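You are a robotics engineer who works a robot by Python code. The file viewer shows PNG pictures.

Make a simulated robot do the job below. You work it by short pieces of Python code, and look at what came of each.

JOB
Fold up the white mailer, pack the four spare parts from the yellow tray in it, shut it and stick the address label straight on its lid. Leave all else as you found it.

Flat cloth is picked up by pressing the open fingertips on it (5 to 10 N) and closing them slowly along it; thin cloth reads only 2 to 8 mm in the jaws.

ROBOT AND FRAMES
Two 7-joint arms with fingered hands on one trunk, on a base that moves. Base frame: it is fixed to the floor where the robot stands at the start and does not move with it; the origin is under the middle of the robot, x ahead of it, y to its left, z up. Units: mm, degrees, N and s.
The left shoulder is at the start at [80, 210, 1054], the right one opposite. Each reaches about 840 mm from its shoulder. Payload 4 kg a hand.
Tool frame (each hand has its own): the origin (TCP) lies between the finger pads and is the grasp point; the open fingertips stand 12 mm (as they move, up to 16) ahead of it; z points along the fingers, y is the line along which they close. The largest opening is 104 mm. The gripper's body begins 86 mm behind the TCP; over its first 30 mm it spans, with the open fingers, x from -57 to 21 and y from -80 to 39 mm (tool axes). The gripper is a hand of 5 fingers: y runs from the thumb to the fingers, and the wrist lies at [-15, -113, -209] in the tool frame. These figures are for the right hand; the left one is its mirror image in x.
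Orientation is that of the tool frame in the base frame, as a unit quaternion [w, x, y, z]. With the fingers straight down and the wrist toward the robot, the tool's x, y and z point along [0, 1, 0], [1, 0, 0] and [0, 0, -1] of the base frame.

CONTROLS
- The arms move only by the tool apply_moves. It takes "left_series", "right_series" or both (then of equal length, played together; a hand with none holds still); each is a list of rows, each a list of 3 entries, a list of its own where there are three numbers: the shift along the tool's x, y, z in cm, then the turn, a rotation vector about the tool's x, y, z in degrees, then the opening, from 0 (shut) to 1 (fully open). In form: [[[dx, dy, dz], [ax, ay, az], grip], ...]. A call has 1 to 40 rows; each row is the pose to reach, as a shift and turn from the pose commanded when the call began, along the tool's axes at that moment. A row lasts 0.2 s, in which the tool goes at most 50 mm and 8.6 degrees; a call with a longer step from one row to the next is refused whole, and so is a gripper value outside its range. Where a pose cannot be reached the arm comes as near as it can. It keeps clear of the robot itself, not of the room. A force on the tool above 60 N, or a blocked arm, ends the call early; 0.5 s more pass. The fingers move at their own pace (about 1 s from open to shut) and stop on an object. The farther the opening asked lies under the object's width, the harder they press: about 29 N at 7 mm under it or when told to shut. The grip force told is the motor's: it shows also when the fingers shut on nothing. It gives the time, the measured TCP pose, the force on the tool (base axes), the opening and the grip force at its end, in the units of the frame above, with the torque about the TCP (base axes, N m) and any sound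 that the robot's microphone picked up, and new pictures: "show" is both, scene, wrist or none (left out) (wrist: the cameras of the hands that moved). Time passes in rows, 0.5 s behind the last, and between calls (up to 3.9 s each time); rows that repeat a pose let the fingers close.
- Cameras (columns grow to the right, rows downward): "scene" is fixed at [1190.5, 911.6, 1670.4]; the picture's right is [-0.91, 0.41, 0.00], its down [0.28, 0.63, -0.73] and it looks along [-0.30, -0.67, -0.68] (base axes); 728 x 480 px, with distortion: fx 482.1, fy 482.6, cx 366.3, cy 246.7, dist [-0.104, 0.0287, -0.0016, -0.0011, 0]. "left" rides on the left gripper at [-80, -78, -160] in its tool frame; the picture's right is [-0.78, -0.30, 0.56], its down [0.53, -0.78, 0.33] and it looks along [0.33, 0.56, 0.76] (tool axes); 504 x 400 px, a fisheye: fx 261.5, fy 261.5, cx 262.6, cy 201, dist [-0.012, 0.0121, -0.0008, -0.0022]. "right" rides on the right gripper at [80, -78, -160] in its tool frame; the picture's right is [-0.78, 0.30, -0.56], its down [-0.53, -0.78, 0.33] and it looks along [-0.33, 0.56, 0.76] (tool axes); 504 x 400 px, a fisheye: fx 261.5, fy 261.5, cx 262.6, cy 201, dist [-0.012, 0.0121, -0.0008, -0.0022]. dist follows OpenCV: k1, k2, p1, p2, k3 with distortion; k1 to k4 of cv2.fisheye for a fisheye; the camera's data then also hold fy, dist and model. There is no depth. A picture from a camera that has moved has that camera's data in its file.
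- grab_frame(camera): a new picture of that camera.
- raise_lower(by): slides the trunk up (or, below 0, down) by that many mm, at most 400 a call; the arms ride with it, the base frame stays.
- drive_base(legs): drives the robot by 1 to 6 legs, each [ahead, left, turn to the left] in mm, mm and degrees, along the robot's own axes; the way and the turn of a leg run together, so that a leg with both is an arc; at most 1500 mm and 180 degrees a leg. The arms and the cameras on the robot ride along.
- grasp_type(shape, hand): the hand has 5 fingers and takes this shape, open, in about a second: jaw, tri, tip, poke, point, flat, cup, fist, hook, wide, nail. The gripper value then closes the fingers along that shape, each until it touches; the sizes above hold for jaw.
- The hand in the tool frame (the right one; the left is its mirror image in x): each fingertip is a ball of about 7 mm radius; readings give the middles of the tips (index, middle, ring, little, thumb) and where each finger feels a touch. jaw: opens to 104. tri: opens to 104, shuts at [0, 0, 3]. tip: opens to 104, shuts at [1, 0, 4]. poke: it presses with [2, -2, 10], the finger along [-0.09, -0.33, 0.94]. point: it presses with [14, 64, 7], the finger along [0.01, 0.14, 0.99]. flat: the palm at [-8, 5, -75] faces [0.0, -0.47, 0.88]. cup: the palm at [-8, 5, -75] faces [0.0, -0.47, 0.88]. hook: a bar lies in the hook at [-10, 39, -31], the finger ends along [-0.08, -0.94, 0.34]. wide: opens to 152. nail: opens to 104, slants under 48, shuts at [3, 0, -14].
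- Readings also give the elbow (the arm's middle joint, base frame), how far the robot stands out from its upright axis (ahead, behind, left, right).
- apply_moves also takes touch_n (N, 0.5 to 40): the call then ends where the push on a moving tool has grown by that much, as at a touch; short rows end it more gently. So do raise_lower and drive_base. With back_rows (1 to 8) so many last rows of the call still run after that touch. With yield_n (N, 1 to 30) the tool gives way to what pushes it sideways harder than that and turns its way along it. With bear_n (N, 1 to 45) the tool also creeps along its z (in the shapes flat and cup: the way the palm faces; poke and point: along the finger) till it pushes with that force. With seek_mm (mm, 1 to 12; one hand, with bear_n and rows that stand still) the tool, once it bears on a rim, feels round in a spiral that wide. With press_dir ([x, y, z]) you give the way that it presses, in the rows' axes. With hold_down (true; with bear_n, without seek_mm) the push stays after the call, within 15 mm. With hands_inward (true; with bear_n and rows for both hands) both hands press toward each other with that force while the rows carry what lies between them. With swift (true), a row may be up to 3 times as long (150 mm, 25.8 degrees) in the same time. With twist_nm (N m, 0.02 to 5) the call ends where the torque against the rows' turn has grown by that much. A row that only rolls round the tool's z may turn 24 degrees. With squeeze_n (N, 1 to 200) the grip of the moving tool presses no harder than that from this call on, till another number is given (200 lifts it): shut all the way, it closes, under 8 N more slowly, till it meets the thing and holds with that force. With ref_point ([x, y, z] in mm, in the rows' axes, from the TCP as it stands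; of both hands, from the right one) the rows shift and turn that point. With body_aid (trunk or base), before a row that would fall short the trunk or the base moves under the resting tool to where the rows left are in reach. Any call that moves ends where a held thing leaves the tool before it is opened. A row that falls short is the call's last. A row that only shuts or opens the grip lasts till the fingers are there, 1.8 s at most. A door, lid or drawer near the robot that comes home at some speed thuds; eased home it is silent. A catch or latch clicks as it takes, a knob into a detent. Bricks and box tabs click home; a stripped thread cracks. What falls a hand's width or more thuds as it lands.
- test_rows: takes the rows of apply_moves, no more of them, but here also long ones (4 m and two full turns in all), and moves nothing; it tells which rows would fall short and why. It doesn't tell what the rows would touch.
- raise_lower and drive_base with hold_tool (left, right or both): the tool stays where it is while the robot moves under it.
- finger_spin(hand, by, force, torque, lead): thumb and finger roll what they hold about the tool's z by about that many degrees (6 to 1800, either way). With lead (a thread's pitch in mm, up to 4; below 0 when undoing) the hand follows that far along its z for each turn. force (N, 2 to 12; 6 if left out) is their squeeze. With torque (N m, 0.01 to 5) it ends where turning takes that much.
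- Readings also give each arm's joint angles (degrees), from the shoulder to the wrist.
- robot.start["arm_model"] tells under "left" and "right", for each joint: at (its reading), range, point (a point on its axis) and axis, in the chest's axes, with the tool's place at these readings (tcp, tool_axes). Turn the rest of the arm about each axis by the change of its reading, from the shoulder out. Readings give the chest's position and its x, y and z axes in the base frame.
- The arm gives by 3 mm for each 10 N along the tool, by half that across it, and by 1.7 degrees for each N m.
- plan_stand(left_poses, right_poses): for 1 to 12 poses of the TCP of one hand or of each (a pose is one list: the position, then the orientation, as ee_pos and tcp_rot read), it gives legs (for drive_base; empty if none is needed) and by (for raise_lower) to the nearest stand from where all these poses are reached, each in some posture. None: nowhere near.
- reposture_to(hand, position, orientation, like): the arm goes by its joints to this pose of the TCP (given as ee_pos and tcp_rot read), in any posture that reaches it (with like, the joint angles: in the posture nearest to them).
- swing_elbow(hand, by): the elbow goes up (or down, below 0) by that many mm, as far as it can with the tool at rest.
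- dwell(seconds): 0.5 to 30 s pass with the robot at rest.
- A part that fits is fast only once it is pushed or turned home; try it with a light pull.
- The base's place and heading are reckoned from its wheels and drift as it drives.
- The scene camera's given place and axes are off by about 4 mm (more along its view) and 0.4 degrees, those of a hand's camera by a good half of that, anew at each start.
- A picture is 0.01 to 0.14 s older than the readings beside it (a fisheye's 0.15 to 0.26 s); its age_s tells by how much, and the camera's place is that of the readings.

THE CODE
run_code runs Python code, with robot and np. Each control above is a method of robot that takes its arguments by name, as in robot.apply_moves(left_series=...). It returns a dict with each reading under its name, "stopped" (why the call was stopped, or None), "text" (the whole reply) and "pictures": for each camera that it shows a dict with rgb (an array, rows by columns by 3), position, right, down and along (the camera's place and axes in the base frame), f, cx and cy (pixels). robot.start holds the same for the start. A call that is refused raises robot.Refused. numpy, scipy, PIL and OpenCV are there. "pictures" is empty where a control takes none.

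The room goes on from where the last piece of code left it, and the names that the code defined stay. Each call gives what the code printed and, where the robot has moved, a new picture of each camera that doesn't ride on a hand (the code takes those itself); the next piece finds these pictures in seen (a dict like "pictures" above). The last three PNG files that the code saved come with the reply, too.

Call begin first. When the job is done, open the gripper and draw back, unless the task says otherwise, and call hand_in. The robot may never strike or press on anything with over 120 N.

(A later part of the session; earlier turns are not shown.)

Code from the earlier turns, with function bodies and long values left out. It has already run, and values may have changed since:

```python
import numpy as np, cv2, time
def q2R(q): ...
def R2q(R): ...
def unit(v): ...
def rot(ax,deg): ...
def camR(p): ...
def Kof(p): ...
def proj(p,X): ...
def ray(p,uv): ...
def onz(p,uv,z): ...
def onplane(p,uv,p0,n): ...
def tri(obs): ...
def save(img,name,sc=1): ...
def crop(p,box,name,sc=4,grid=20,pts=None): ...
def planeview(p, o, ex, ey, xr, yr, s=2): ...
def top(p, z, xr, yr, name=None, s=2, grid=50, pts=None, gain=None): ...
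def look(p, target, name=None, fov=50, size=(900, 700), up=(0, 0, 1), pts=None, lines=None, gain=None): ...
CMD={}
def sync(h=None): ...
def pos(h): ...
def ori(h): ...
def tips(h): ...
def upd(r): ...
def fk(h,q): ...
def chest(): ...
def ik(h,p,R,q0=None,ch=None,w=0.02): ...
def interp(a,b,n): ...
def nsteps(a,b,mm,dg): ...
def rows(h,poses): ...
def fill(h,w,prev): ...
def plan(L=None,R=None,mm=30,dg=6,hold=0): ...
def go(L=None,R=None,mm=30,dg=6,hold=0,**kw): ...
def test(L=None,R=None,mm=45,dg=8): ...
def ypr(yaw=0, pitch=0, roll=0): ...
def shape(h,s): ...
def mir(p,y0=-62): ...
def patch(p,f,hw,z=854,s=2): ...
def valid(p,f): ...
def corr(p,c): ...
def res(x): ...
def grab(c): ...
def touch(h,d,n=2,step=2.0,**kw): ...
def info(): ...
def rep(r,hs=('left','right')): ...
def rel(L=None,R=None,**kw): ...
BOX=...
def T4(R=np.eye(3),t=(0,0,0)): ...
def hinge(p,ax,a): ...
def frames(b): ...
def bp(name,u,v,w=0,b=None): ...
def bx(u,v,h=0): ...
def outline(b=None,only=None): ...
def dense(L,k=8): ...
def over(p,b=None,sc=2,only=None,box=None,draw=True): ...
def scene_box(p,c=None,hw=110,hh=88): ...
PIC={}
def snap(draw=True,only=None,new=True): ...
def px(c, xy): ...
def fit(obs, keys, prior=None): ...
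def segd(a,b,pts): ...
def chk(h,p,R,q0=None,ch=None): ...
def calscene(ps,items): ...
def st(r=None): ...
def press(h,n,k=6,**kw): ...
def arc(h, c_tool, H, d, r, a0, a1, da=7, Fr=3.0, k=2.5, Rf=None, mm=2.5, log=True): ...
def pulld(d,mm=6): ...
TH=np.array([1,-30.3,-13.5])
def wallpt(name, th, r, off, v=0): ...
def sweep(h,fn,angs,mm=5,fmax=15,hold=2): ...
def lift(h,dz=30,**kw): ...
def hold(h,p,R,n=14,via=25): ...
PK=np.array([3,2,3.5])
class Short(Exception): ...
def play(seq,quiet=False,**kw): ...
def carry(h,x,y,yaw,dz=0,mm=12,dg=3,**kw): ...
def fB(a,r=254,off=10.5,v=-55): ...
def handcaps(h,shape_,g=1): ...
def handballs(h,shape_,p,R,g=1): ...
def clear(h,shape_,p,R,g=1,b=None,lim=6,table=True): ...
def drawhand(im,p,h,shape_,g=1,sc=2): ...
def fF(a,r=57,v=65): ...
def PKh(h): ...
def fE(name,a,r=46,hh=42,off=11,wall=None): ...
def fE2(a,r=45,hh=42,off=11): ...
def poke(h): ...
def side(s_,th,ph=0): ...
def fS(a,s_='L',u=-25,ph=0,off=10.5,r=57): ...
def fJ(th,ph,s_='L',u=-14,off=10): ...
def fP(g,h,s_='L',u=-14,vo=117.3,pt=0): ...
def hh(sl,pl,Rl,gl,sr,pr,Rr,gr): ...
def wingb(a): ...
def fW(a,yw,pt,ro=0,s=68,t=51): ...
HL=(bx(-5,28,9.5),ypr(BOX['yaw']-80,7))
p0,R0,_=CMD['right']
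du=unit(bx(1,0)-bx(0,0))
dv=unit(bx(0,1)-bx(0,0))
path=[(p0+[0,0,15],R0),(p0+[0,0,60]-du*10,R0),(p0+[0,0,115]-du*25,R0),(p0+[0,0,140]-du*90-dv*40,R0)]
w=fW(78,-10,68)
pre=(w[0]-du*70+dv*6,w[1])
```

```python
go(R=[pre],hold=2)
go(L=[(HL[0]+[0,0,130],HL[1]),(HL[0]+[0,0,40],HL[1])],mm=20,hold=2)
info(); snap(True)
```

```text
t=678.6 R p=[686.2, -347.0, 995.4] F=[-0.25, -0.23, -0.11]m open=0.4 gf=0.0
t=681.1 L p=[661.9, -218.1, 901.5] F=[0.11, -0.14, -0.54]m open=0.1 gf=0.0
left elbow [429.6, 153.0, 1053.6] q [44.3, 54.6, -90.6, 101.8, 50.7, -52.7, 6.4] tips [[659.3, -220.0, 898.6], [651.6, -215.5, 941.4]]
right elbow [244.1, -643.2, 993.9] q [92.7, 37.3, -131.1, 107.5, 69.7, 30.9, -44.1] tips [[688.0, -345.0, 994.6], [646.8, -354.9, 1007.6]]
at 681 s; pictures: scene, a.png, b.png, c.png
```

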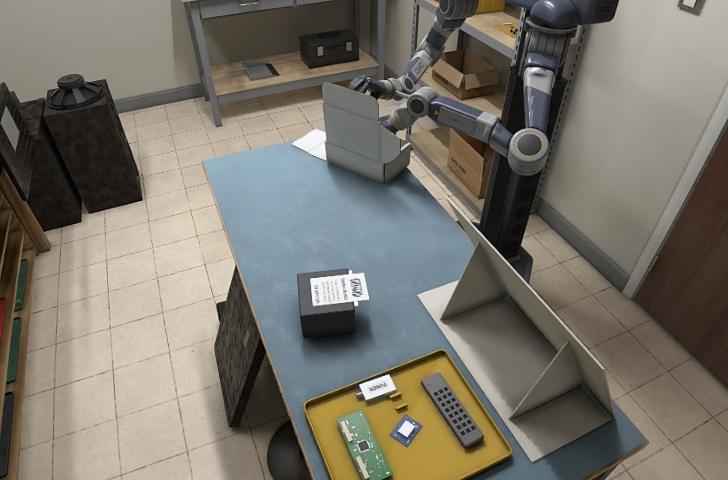

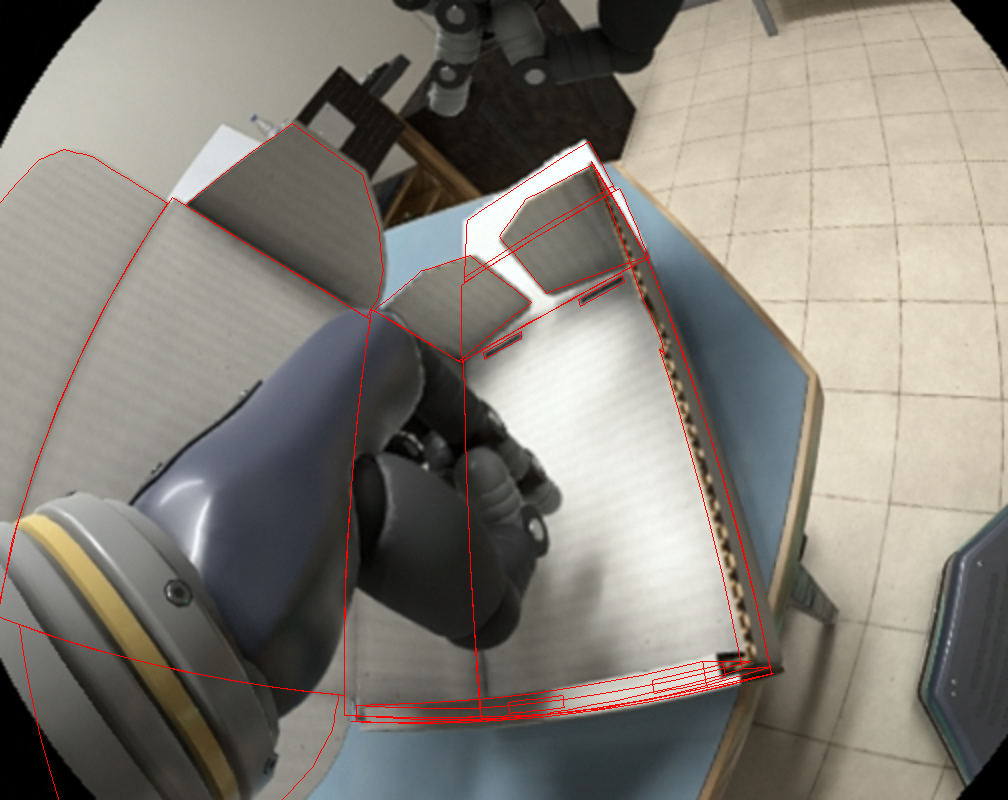

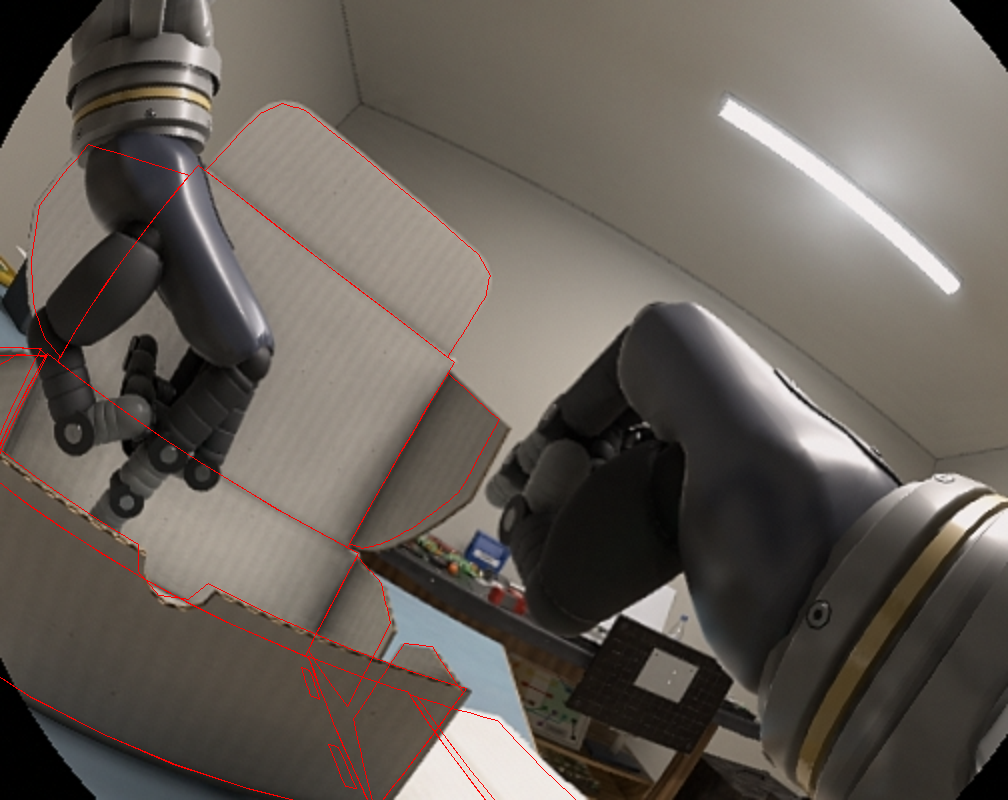

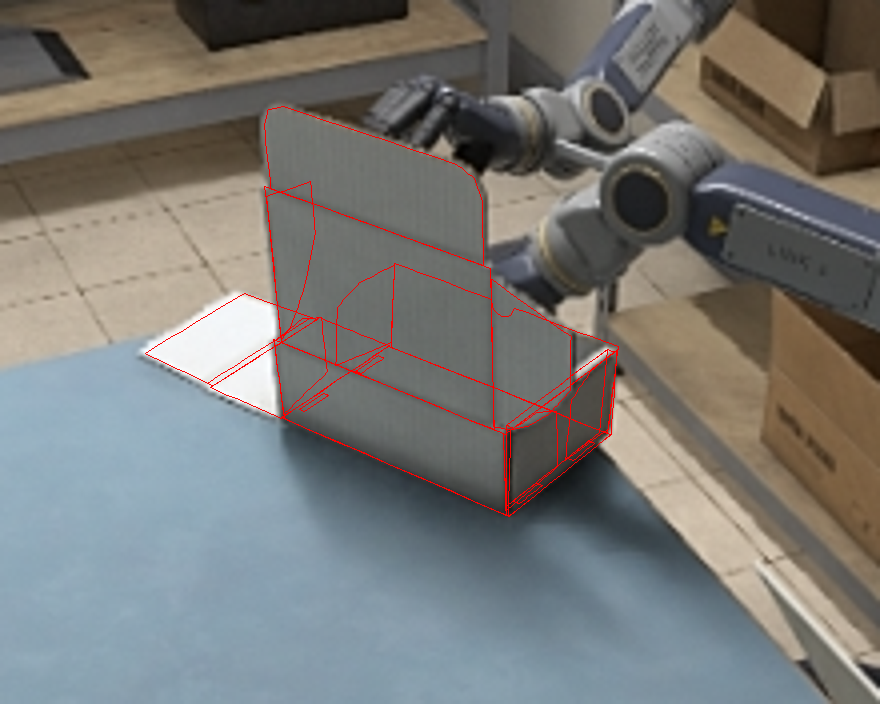

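```python
hold('left',HL[0],HL[1],n=17)
go(R=[(w[0]+dv*5,w[1])],mm=10,hold=2)
ok=sweep('right',lambda a:fW(a,-10,68),[70,55,40,25,10],fmax=6,mm=6)
b0=dict(BOX); BOX.update(wingb(10)); snap(True); BOX.update(b0); info()
```

```text
t=683.8 L p=[663.3, -219.3, 862.5] F=[-0.03, -0.07, 14.46]m open=0.1 gf=0.1
  left_still pressing with: 17
  left_touch: [[-5.0, 2.6, 10.2], None, None, None, None]
t=686.7 R p=[747.2, -313.9, 995.5] F=[-0.06, 0.05, 0.13]m open=0.4 gf=0.1
  left_still pressing with: 17
  left_touch: [[-4.6, 3.6, 10.4], None, None, None, None]
a 70 F [-0.   0.3  0. ] |F| 0.3 e [ 0.5  0.  -0.9] [] | o [-3.81, 3.38, 18.22] 
a 55 F [-0.8  0.  -0.2] |F| 0.8 e [ 0.   0.3 -0.4] [(0, [-2.9, 2.5, 9.8])] | o [-3.71, 3.86, 17.43] 
a 40 F [-0.3  0.1  0.4] |F| 0.5 e [ 0.5 -0.1 -0.3] [(0, [-3.1, 1.3, 8.8])] | o [-3.92, 3.55, 17.0] 
a 25 F [-0.7 -0.  -0.3] |F| 0.8 e [ 0.1  0.3 -0.9] [(0, [4.9, 4.9, 10.5])] | o [-3.88, 4.06, 16.96] 
a 10 F [-0.3 -0.4 -0. ] |F| 0.5 e [-0.6  0.6 -1. ] [(0, [4.8, 3.6, 10.9])] | o [-4.38, 3.6, 17.67] 
left elbow [417.0, 146.6, 1032.9] q [45.8, 49.9, -94.3, 97.7, 47.9, -47.3, 2.9] tips [[661.1, -219.5, 860.5], [651.5, -214.6, 903.1]]
right elbow [361.8, -601.5, 980.7] q [52.3, 35.4, -90.2, 83.0, 69.2, 25.1, -35.0] tips [[822.4, -327.6, 991.2], [781.2, -337.8, 1005.2]]
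at 694 s; pictures: scene, a.png, b.png, c.png
```

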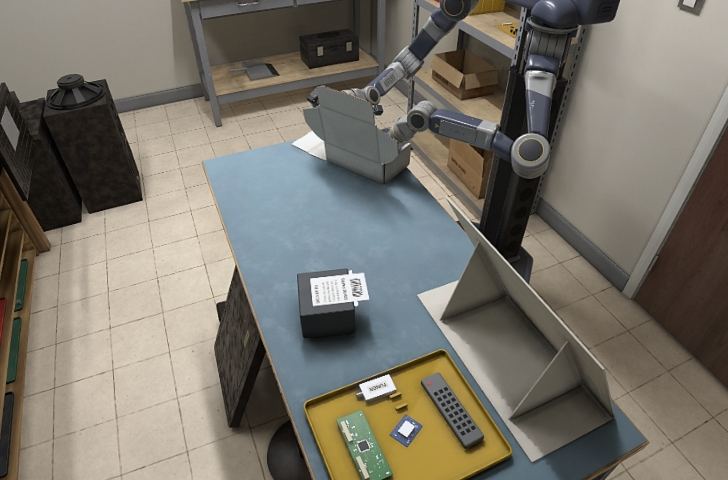

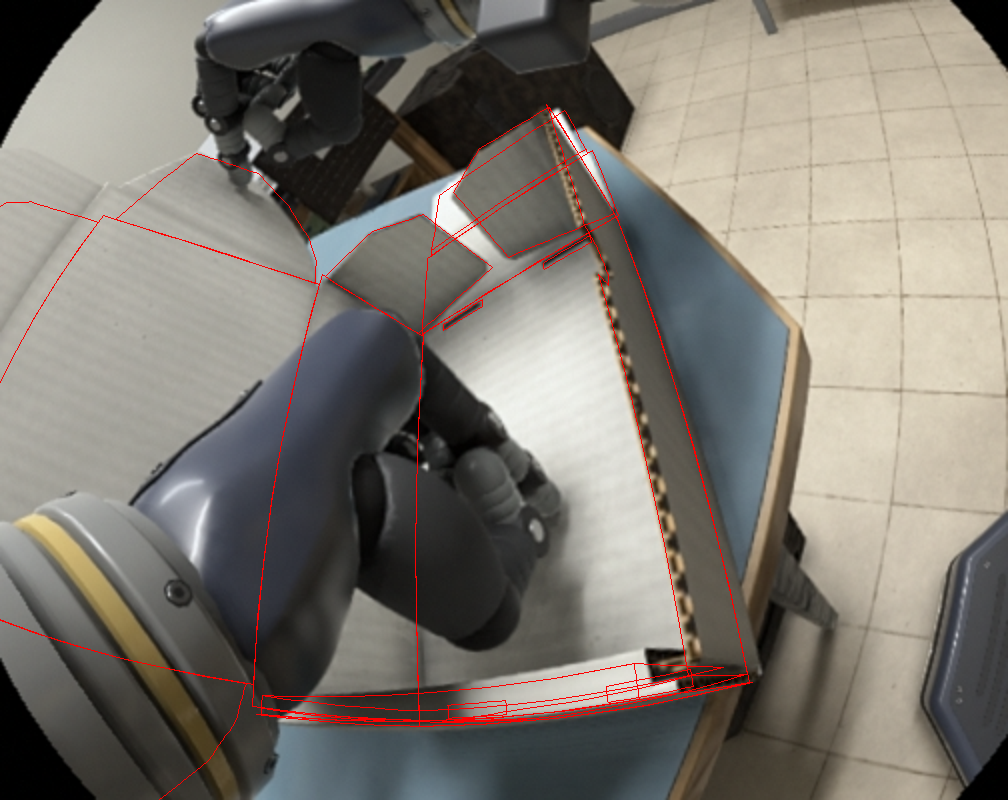

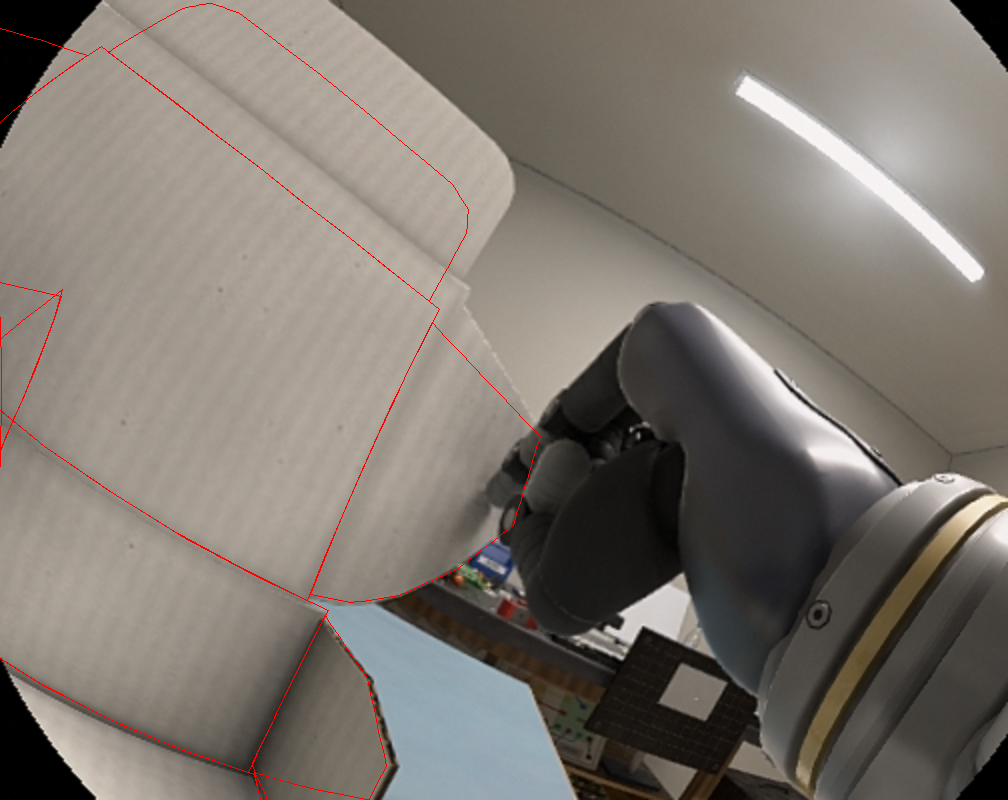

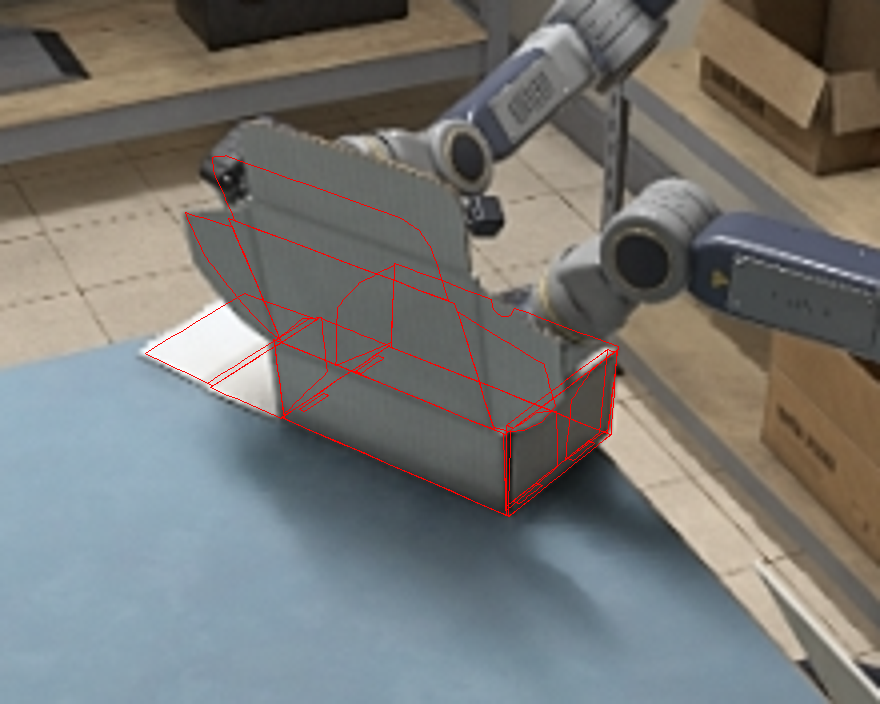

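```python
def wingb(a): return dict(BOX,WR=a,LID=-6)
ok=sweep('right',lambda a:fW(a,-10,68,t=49),[-8,-18],fmax=4,mm=5)
go(R=[fW(10,-10,68),fW(35,-10,68)],mm=10,hold=3)
go(R=[(CMD['right'][0]-du*50,)],mm=15,hold=3)
BOX.update(WR=10,LID=0); snap(True)
```

```text
a -8 F [-0.5 -0.6  0.3] |F| 0.9 e [-0.6 -0.  -0.6] [(0, [4.9, 6.1, 11.3])] | o [-3.79, 3.92, 17.17] 
a -18 F [-0.6 -0.4  0.1] |F| 0.7 e [-0.4  0.2 -0.2] [(0, [5.6, 3.1, 11.6])] | o [-3.71, 3.7, 17.51] 
t=698.0 R p=[789.6, -335.5, 996.5] F=[-0.5, 0.18, 0.13]m open=0.4 gf=0.0
  left_still pressing with: 17
  left_touch: [[-5.0, 3.3, 11.3], None, None, None, None]
t=699.5 R p=[744.9, -361.5, 998.9] F=[-0.07, -0.6, -0.12]m open=0.4 gf=0.1
  left_still pressing with: 17
  left_touch: [[-5.5, 4.6, 11.3], None, None, None, None]
at 700 s; pictures: scene, a.png, b.png, c.png
```

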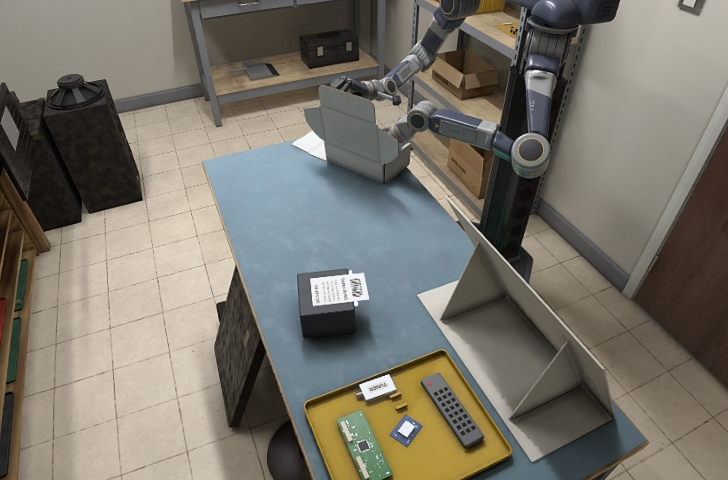

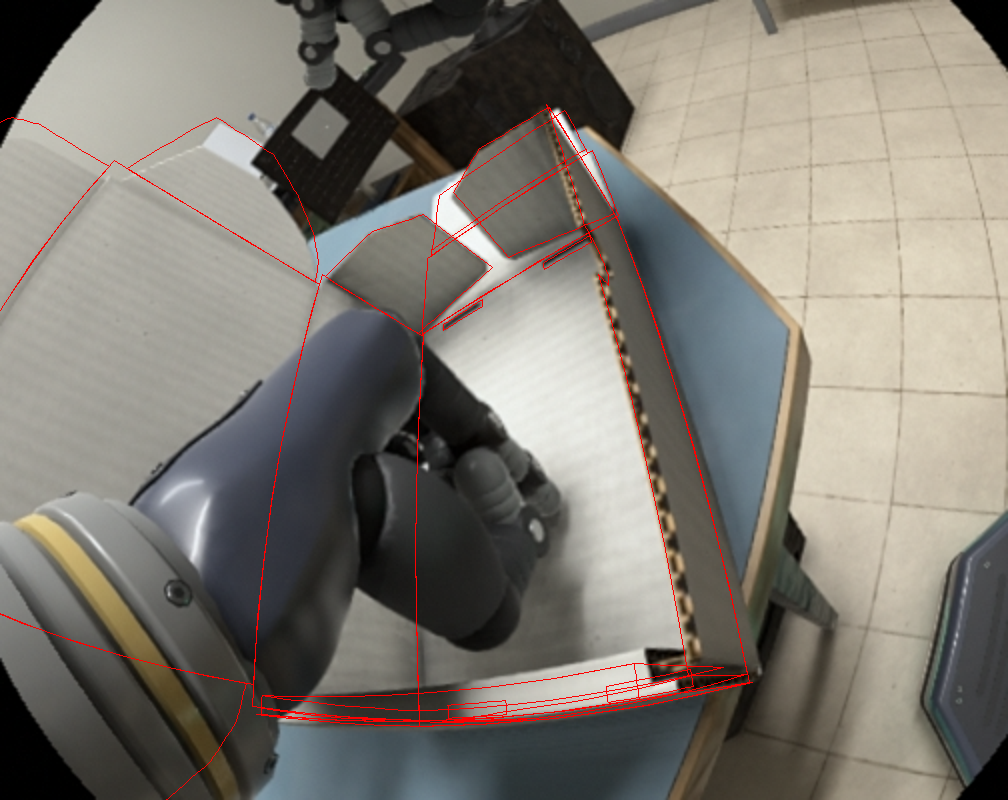

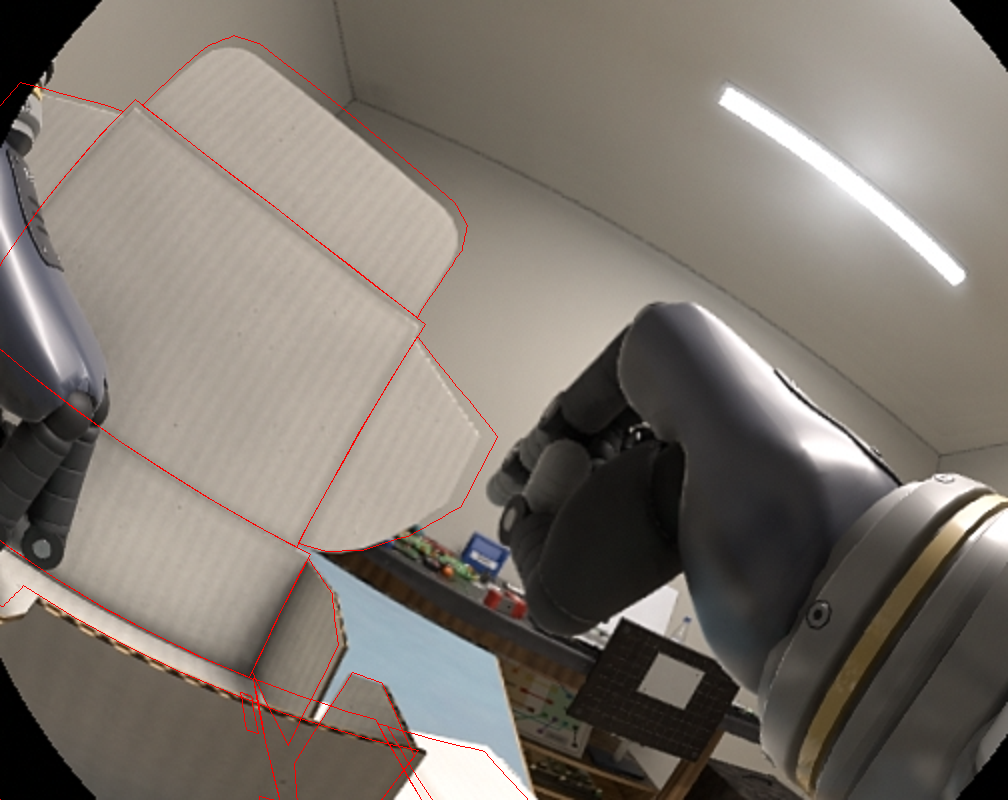

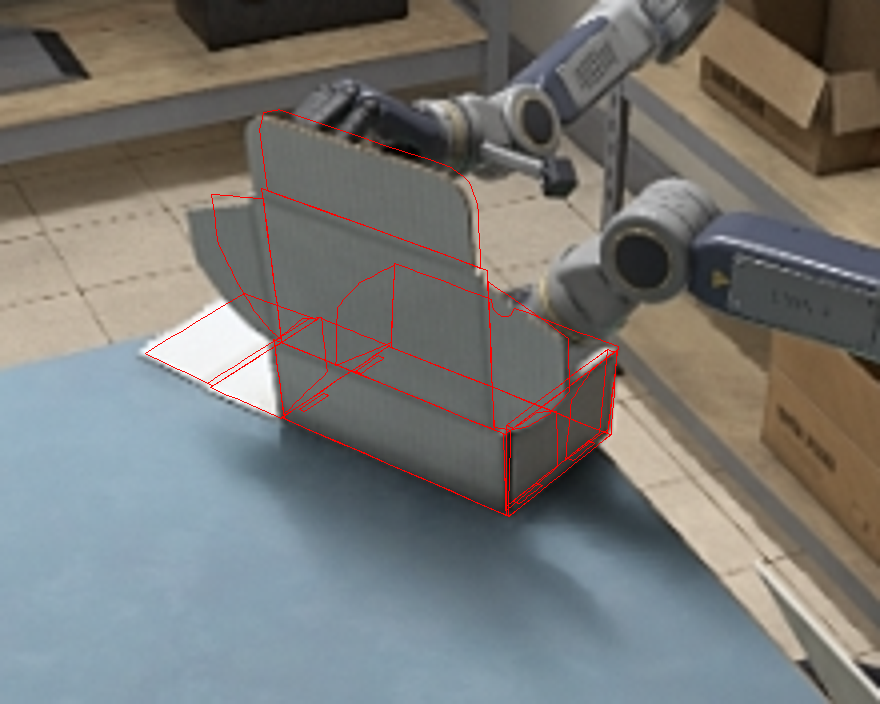

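```python
BOX.update(WR=-8,LID=-3,F=86.5,B=85.5)
lift('left',20)
go(L=[(CMD['left'][0]+[0,0,110],),(np.array([590,20,1060.]),)],mm=25,hold=1)
gF=bp('F',-116.5,-35,-1.3); RF=ypr(BOX['yaw'],0)
go(R=[(gF+[0,0,110]-du*25,RF,1)],mm=25,hold=1)
shape('right','jaw')
print(clear('right','jaw',gF,RF,.35))
go(R=[(gF+[0,0,50],RF,.35)],mm=15,hold=2)
info(); snap(True)
```

```text
t=704.4 L p=[589.9, 19.4, 1060.5] F=[0.0, -0.5, 0.7] open=0.1 gf=0.0
t=708.2 R p=[615.4, -317.4, 1010.9] F=[0.4, -0.8, 0.1] open=0.4 gf=0.1

t=711.0 R p=[636.7, -303.9, 952.4] F=[0.1, -0.03, 0.09]m open=37.1 gf=0.0
left elbow [274.7, 242.0, 1102.8] q [84.8, 67.2, -66.0, 113.3, 97.1, -80.9, -26.6] tips [[587.1, 20.7, 1058.1], [579.7, 23.4, 1101.7]]
right elbow [405.4, -575.4, 989.9] q [36.9, 38.9, -67.5, 114.6, 30.2, -88.1, 19.1] tips [[653.4, -288.2, 949.1], [618.3, -312.4, 951.9]]
at 711 s; pictures: scene, a.png, b.png, c.png
```

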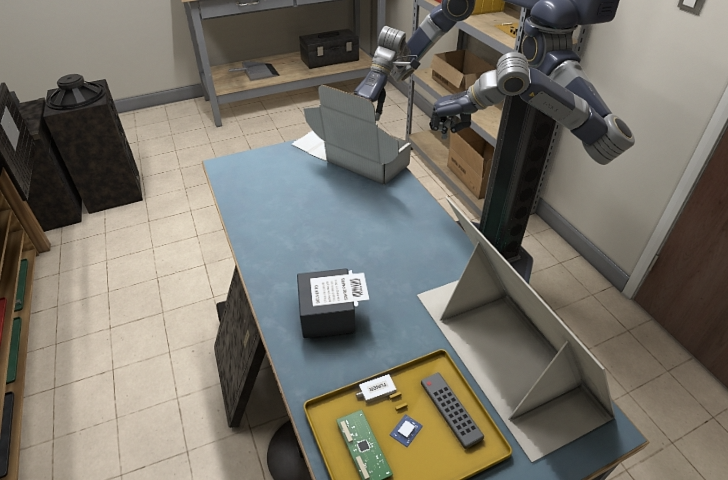

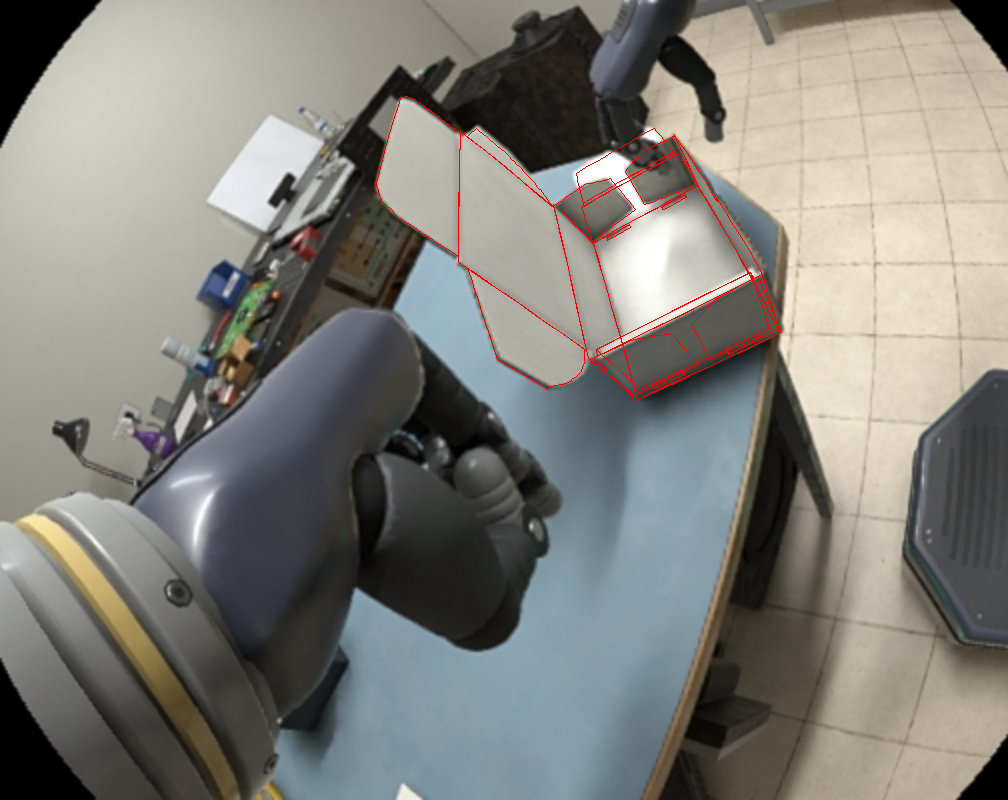

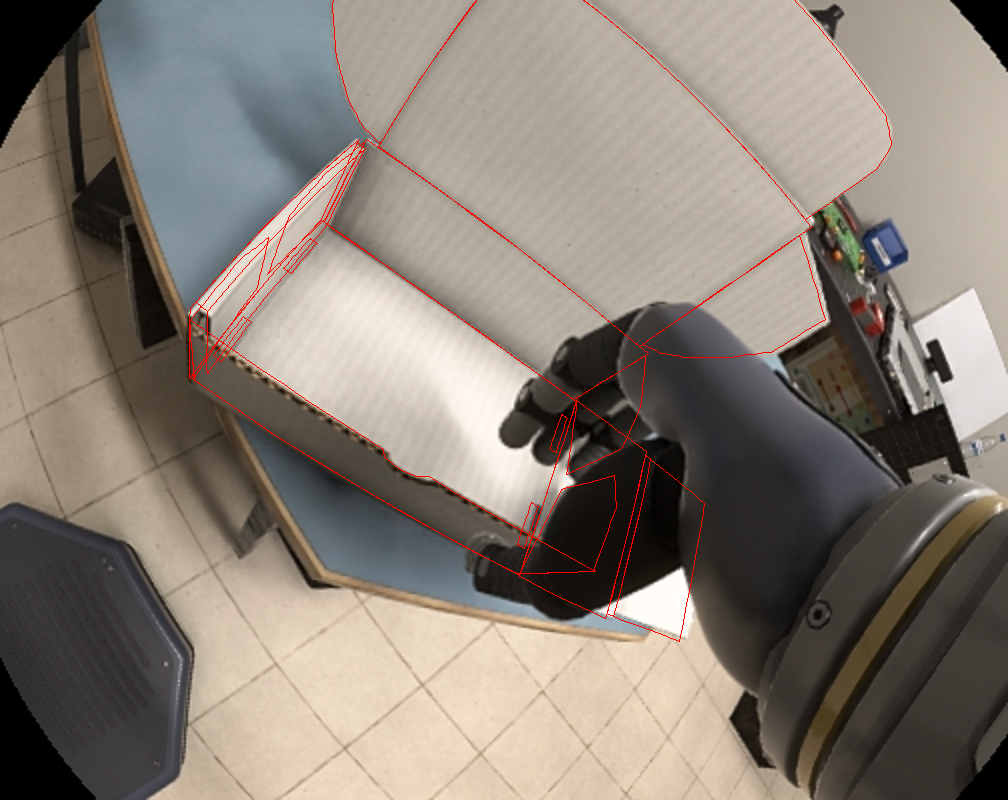

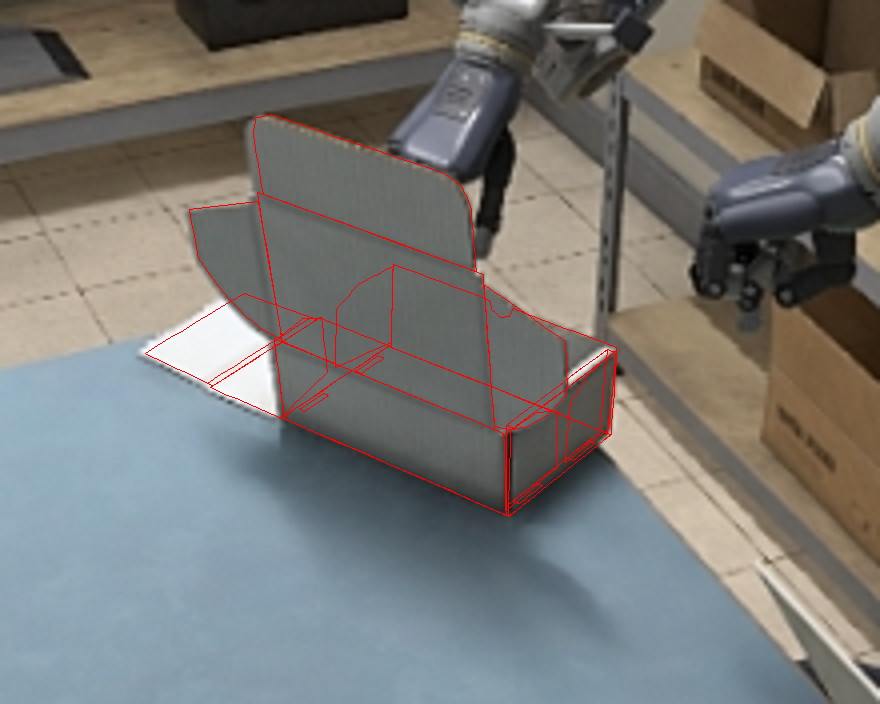

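```python
go(R=[(gF,RF,.35)],mm=10,hold=1,quiet=True)
go(R=[(None,None,0)],hold=4,squeeze_n=22)
def carry_test(h,x,y,yaw):
    M0=T4(rot([0,0,1],BOX['yaw']),[BOX['x'],BOX['y'],0]); Hh=np.linalg.inv(M0)@T4(CMD[h][1],CMD[h][0]); W=[]
    for s_ in (.25,.5,.75,1):
        M=T4(rot([0,0,1],BOX['yaw']+(yaw-BOX['yaw'])*s_),[BOX['x']+(x-BOX['x'])*s_,BOX['y']+(y-BOX['y'])*s_,0])@Hh; W.append((M[:3,3],M[:3,:3]))
    return test(**{h[0].upper():W})
r=carry_test('right',700,-235,-25)
if 'every row' in r['text']:
    carry('right',700,-235,-25,dz=1); info(); snap(True)
```

```text
t=715.2 R p=[635.5, -304.7, 903.6] F=[0.0, 0.02, 0.17]m open=0.1 gf=22.0
  right_touch: [[7.7, 0.8, 4.3], [-10.9, 0.2, 3.1], [-27.4, -0.5, -0.3], [-42.0, -1.5, -10.7], [1.2, -1.4, 3.7]]
every row is in reach
right fingertips at the last pose, as now bent (base frame): [[628.0, -233.0, 898.0], [620.0, -250.0, 900.0], [613.0, -263.0, 903.0], [605.0, -276.0, 915.0], [614.0, -233.0, 900.0]]
t=719.8 R p=[620.2, -235.6, 902.3] F=[-0.22, 0.32, 0.16]m open=0.1 gf=22.2
  right_touch: [[5.0, 2.2, 5.1], [-10.1, 0.7, 3.4], [-27.0, -1.4, 0.3], [-41.6, -1.9, -12.0], [-1.3, -2.0, 2.6]]
left elbow [274.7, 242.0, 1102.8] q [84.7, 67.2, -66.0, 113.4, 97.1, -80.9, -26.5] tips [[587.0, 21.0, 1058.1], [579.6, 23.7, 1101.7]]
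right elbow [440.2, -464.8, 981.0] q [-2.7, 36.0, -60.0, 97.9, -6.5, -113.0, 80.7] tips [[627.3, -234.2, 898.7], [615.1, -234.5, 899.4]]
at 720 s; pictures: scene, a.png, b.png, c.png
```

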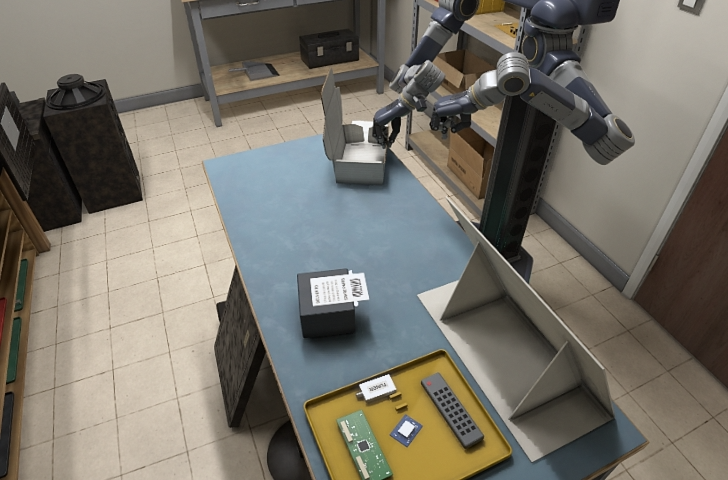

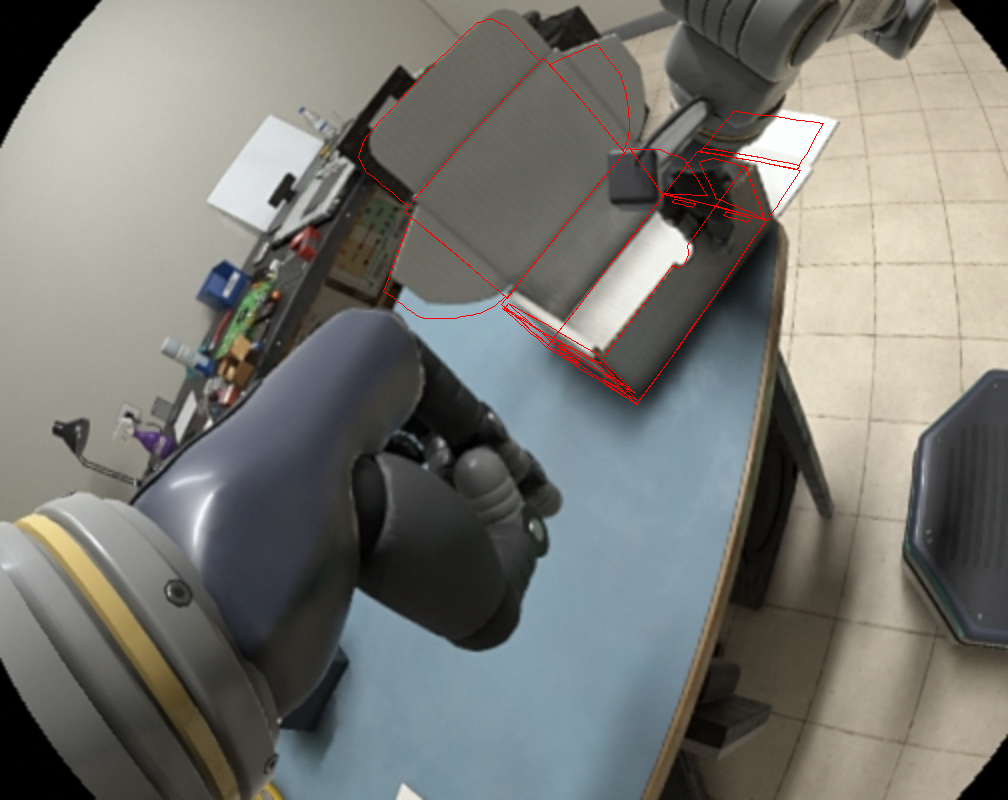

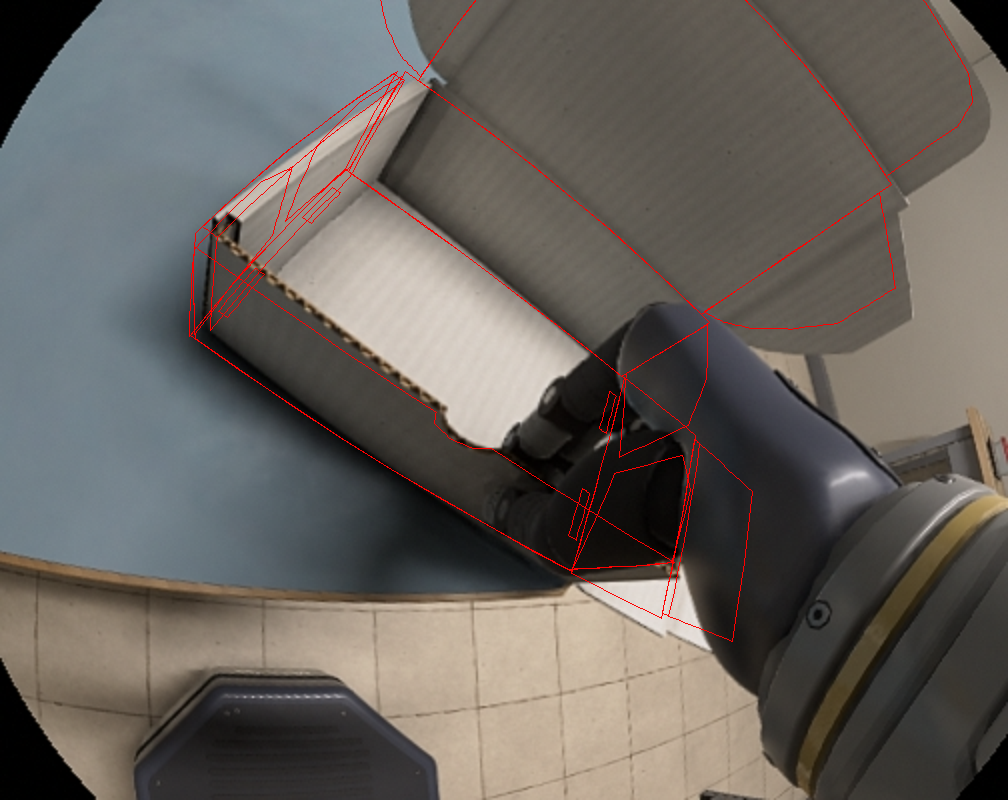

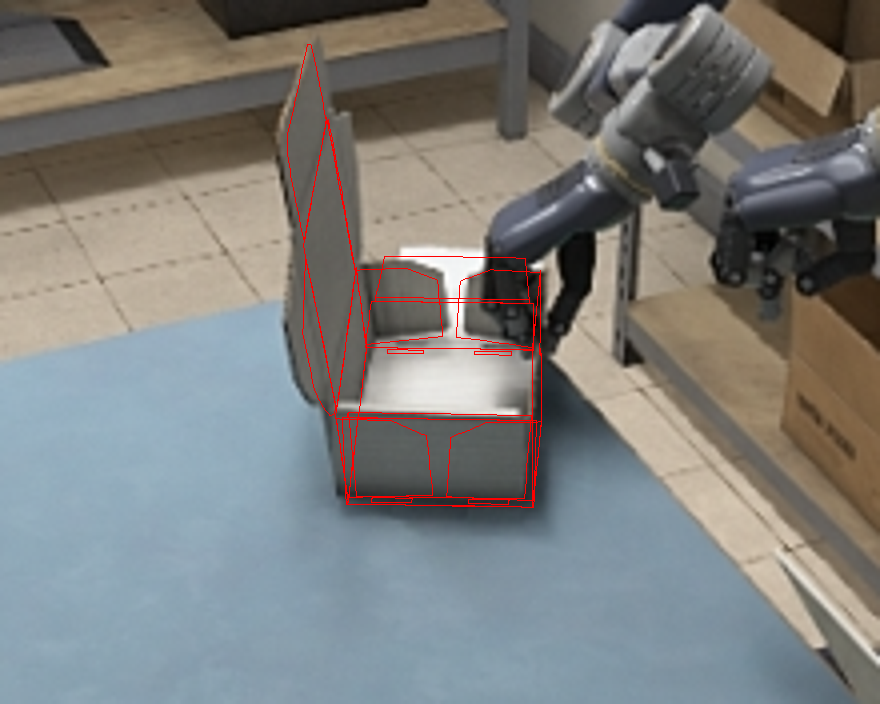

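```python
go(R=[(None,None,.35)],hold=3,quiet=True)
lift('right',90)
go(R=[(np.array([560,-400,1030.]),ypr(30,10),1)],hold=1)
go(L=[(np.array([640,-140,1020.]),ypr(-70,7))],hold=2)
BOX.update(x=697,y=-248,yaw=-28); info(); snap(True)
```

```text
t=726.9 R p=[560.5, -401.7, 1031.0] F=[0.3, -0.3, -0.1] open=95.3 gf=0.0
t=728.8 L p=[640.3, -137.9, 1019.8] F=[0.07, -0.26, 0.22]m open=0.1 gf=0.1
left elbow [415.0, 197.3, 1104.0] q [53.9, 67.6, -73.8, 104.3, 89.8, -70.4, -26.3] tips [[638.4, -137.9, 1017.0], [632.2, -132.9, 1060.6]]
right elbow [341.0, -453.7, 933.2] q [4.4, 17.7, 9.0, 139.5, 31.3, -115.6, -19.4] tips [[607.0, -367.3, 1038.3], [509.6, -431.4, 1019.6]]
at 729 s; pictures: scene, a.png, b.png, c.png
```

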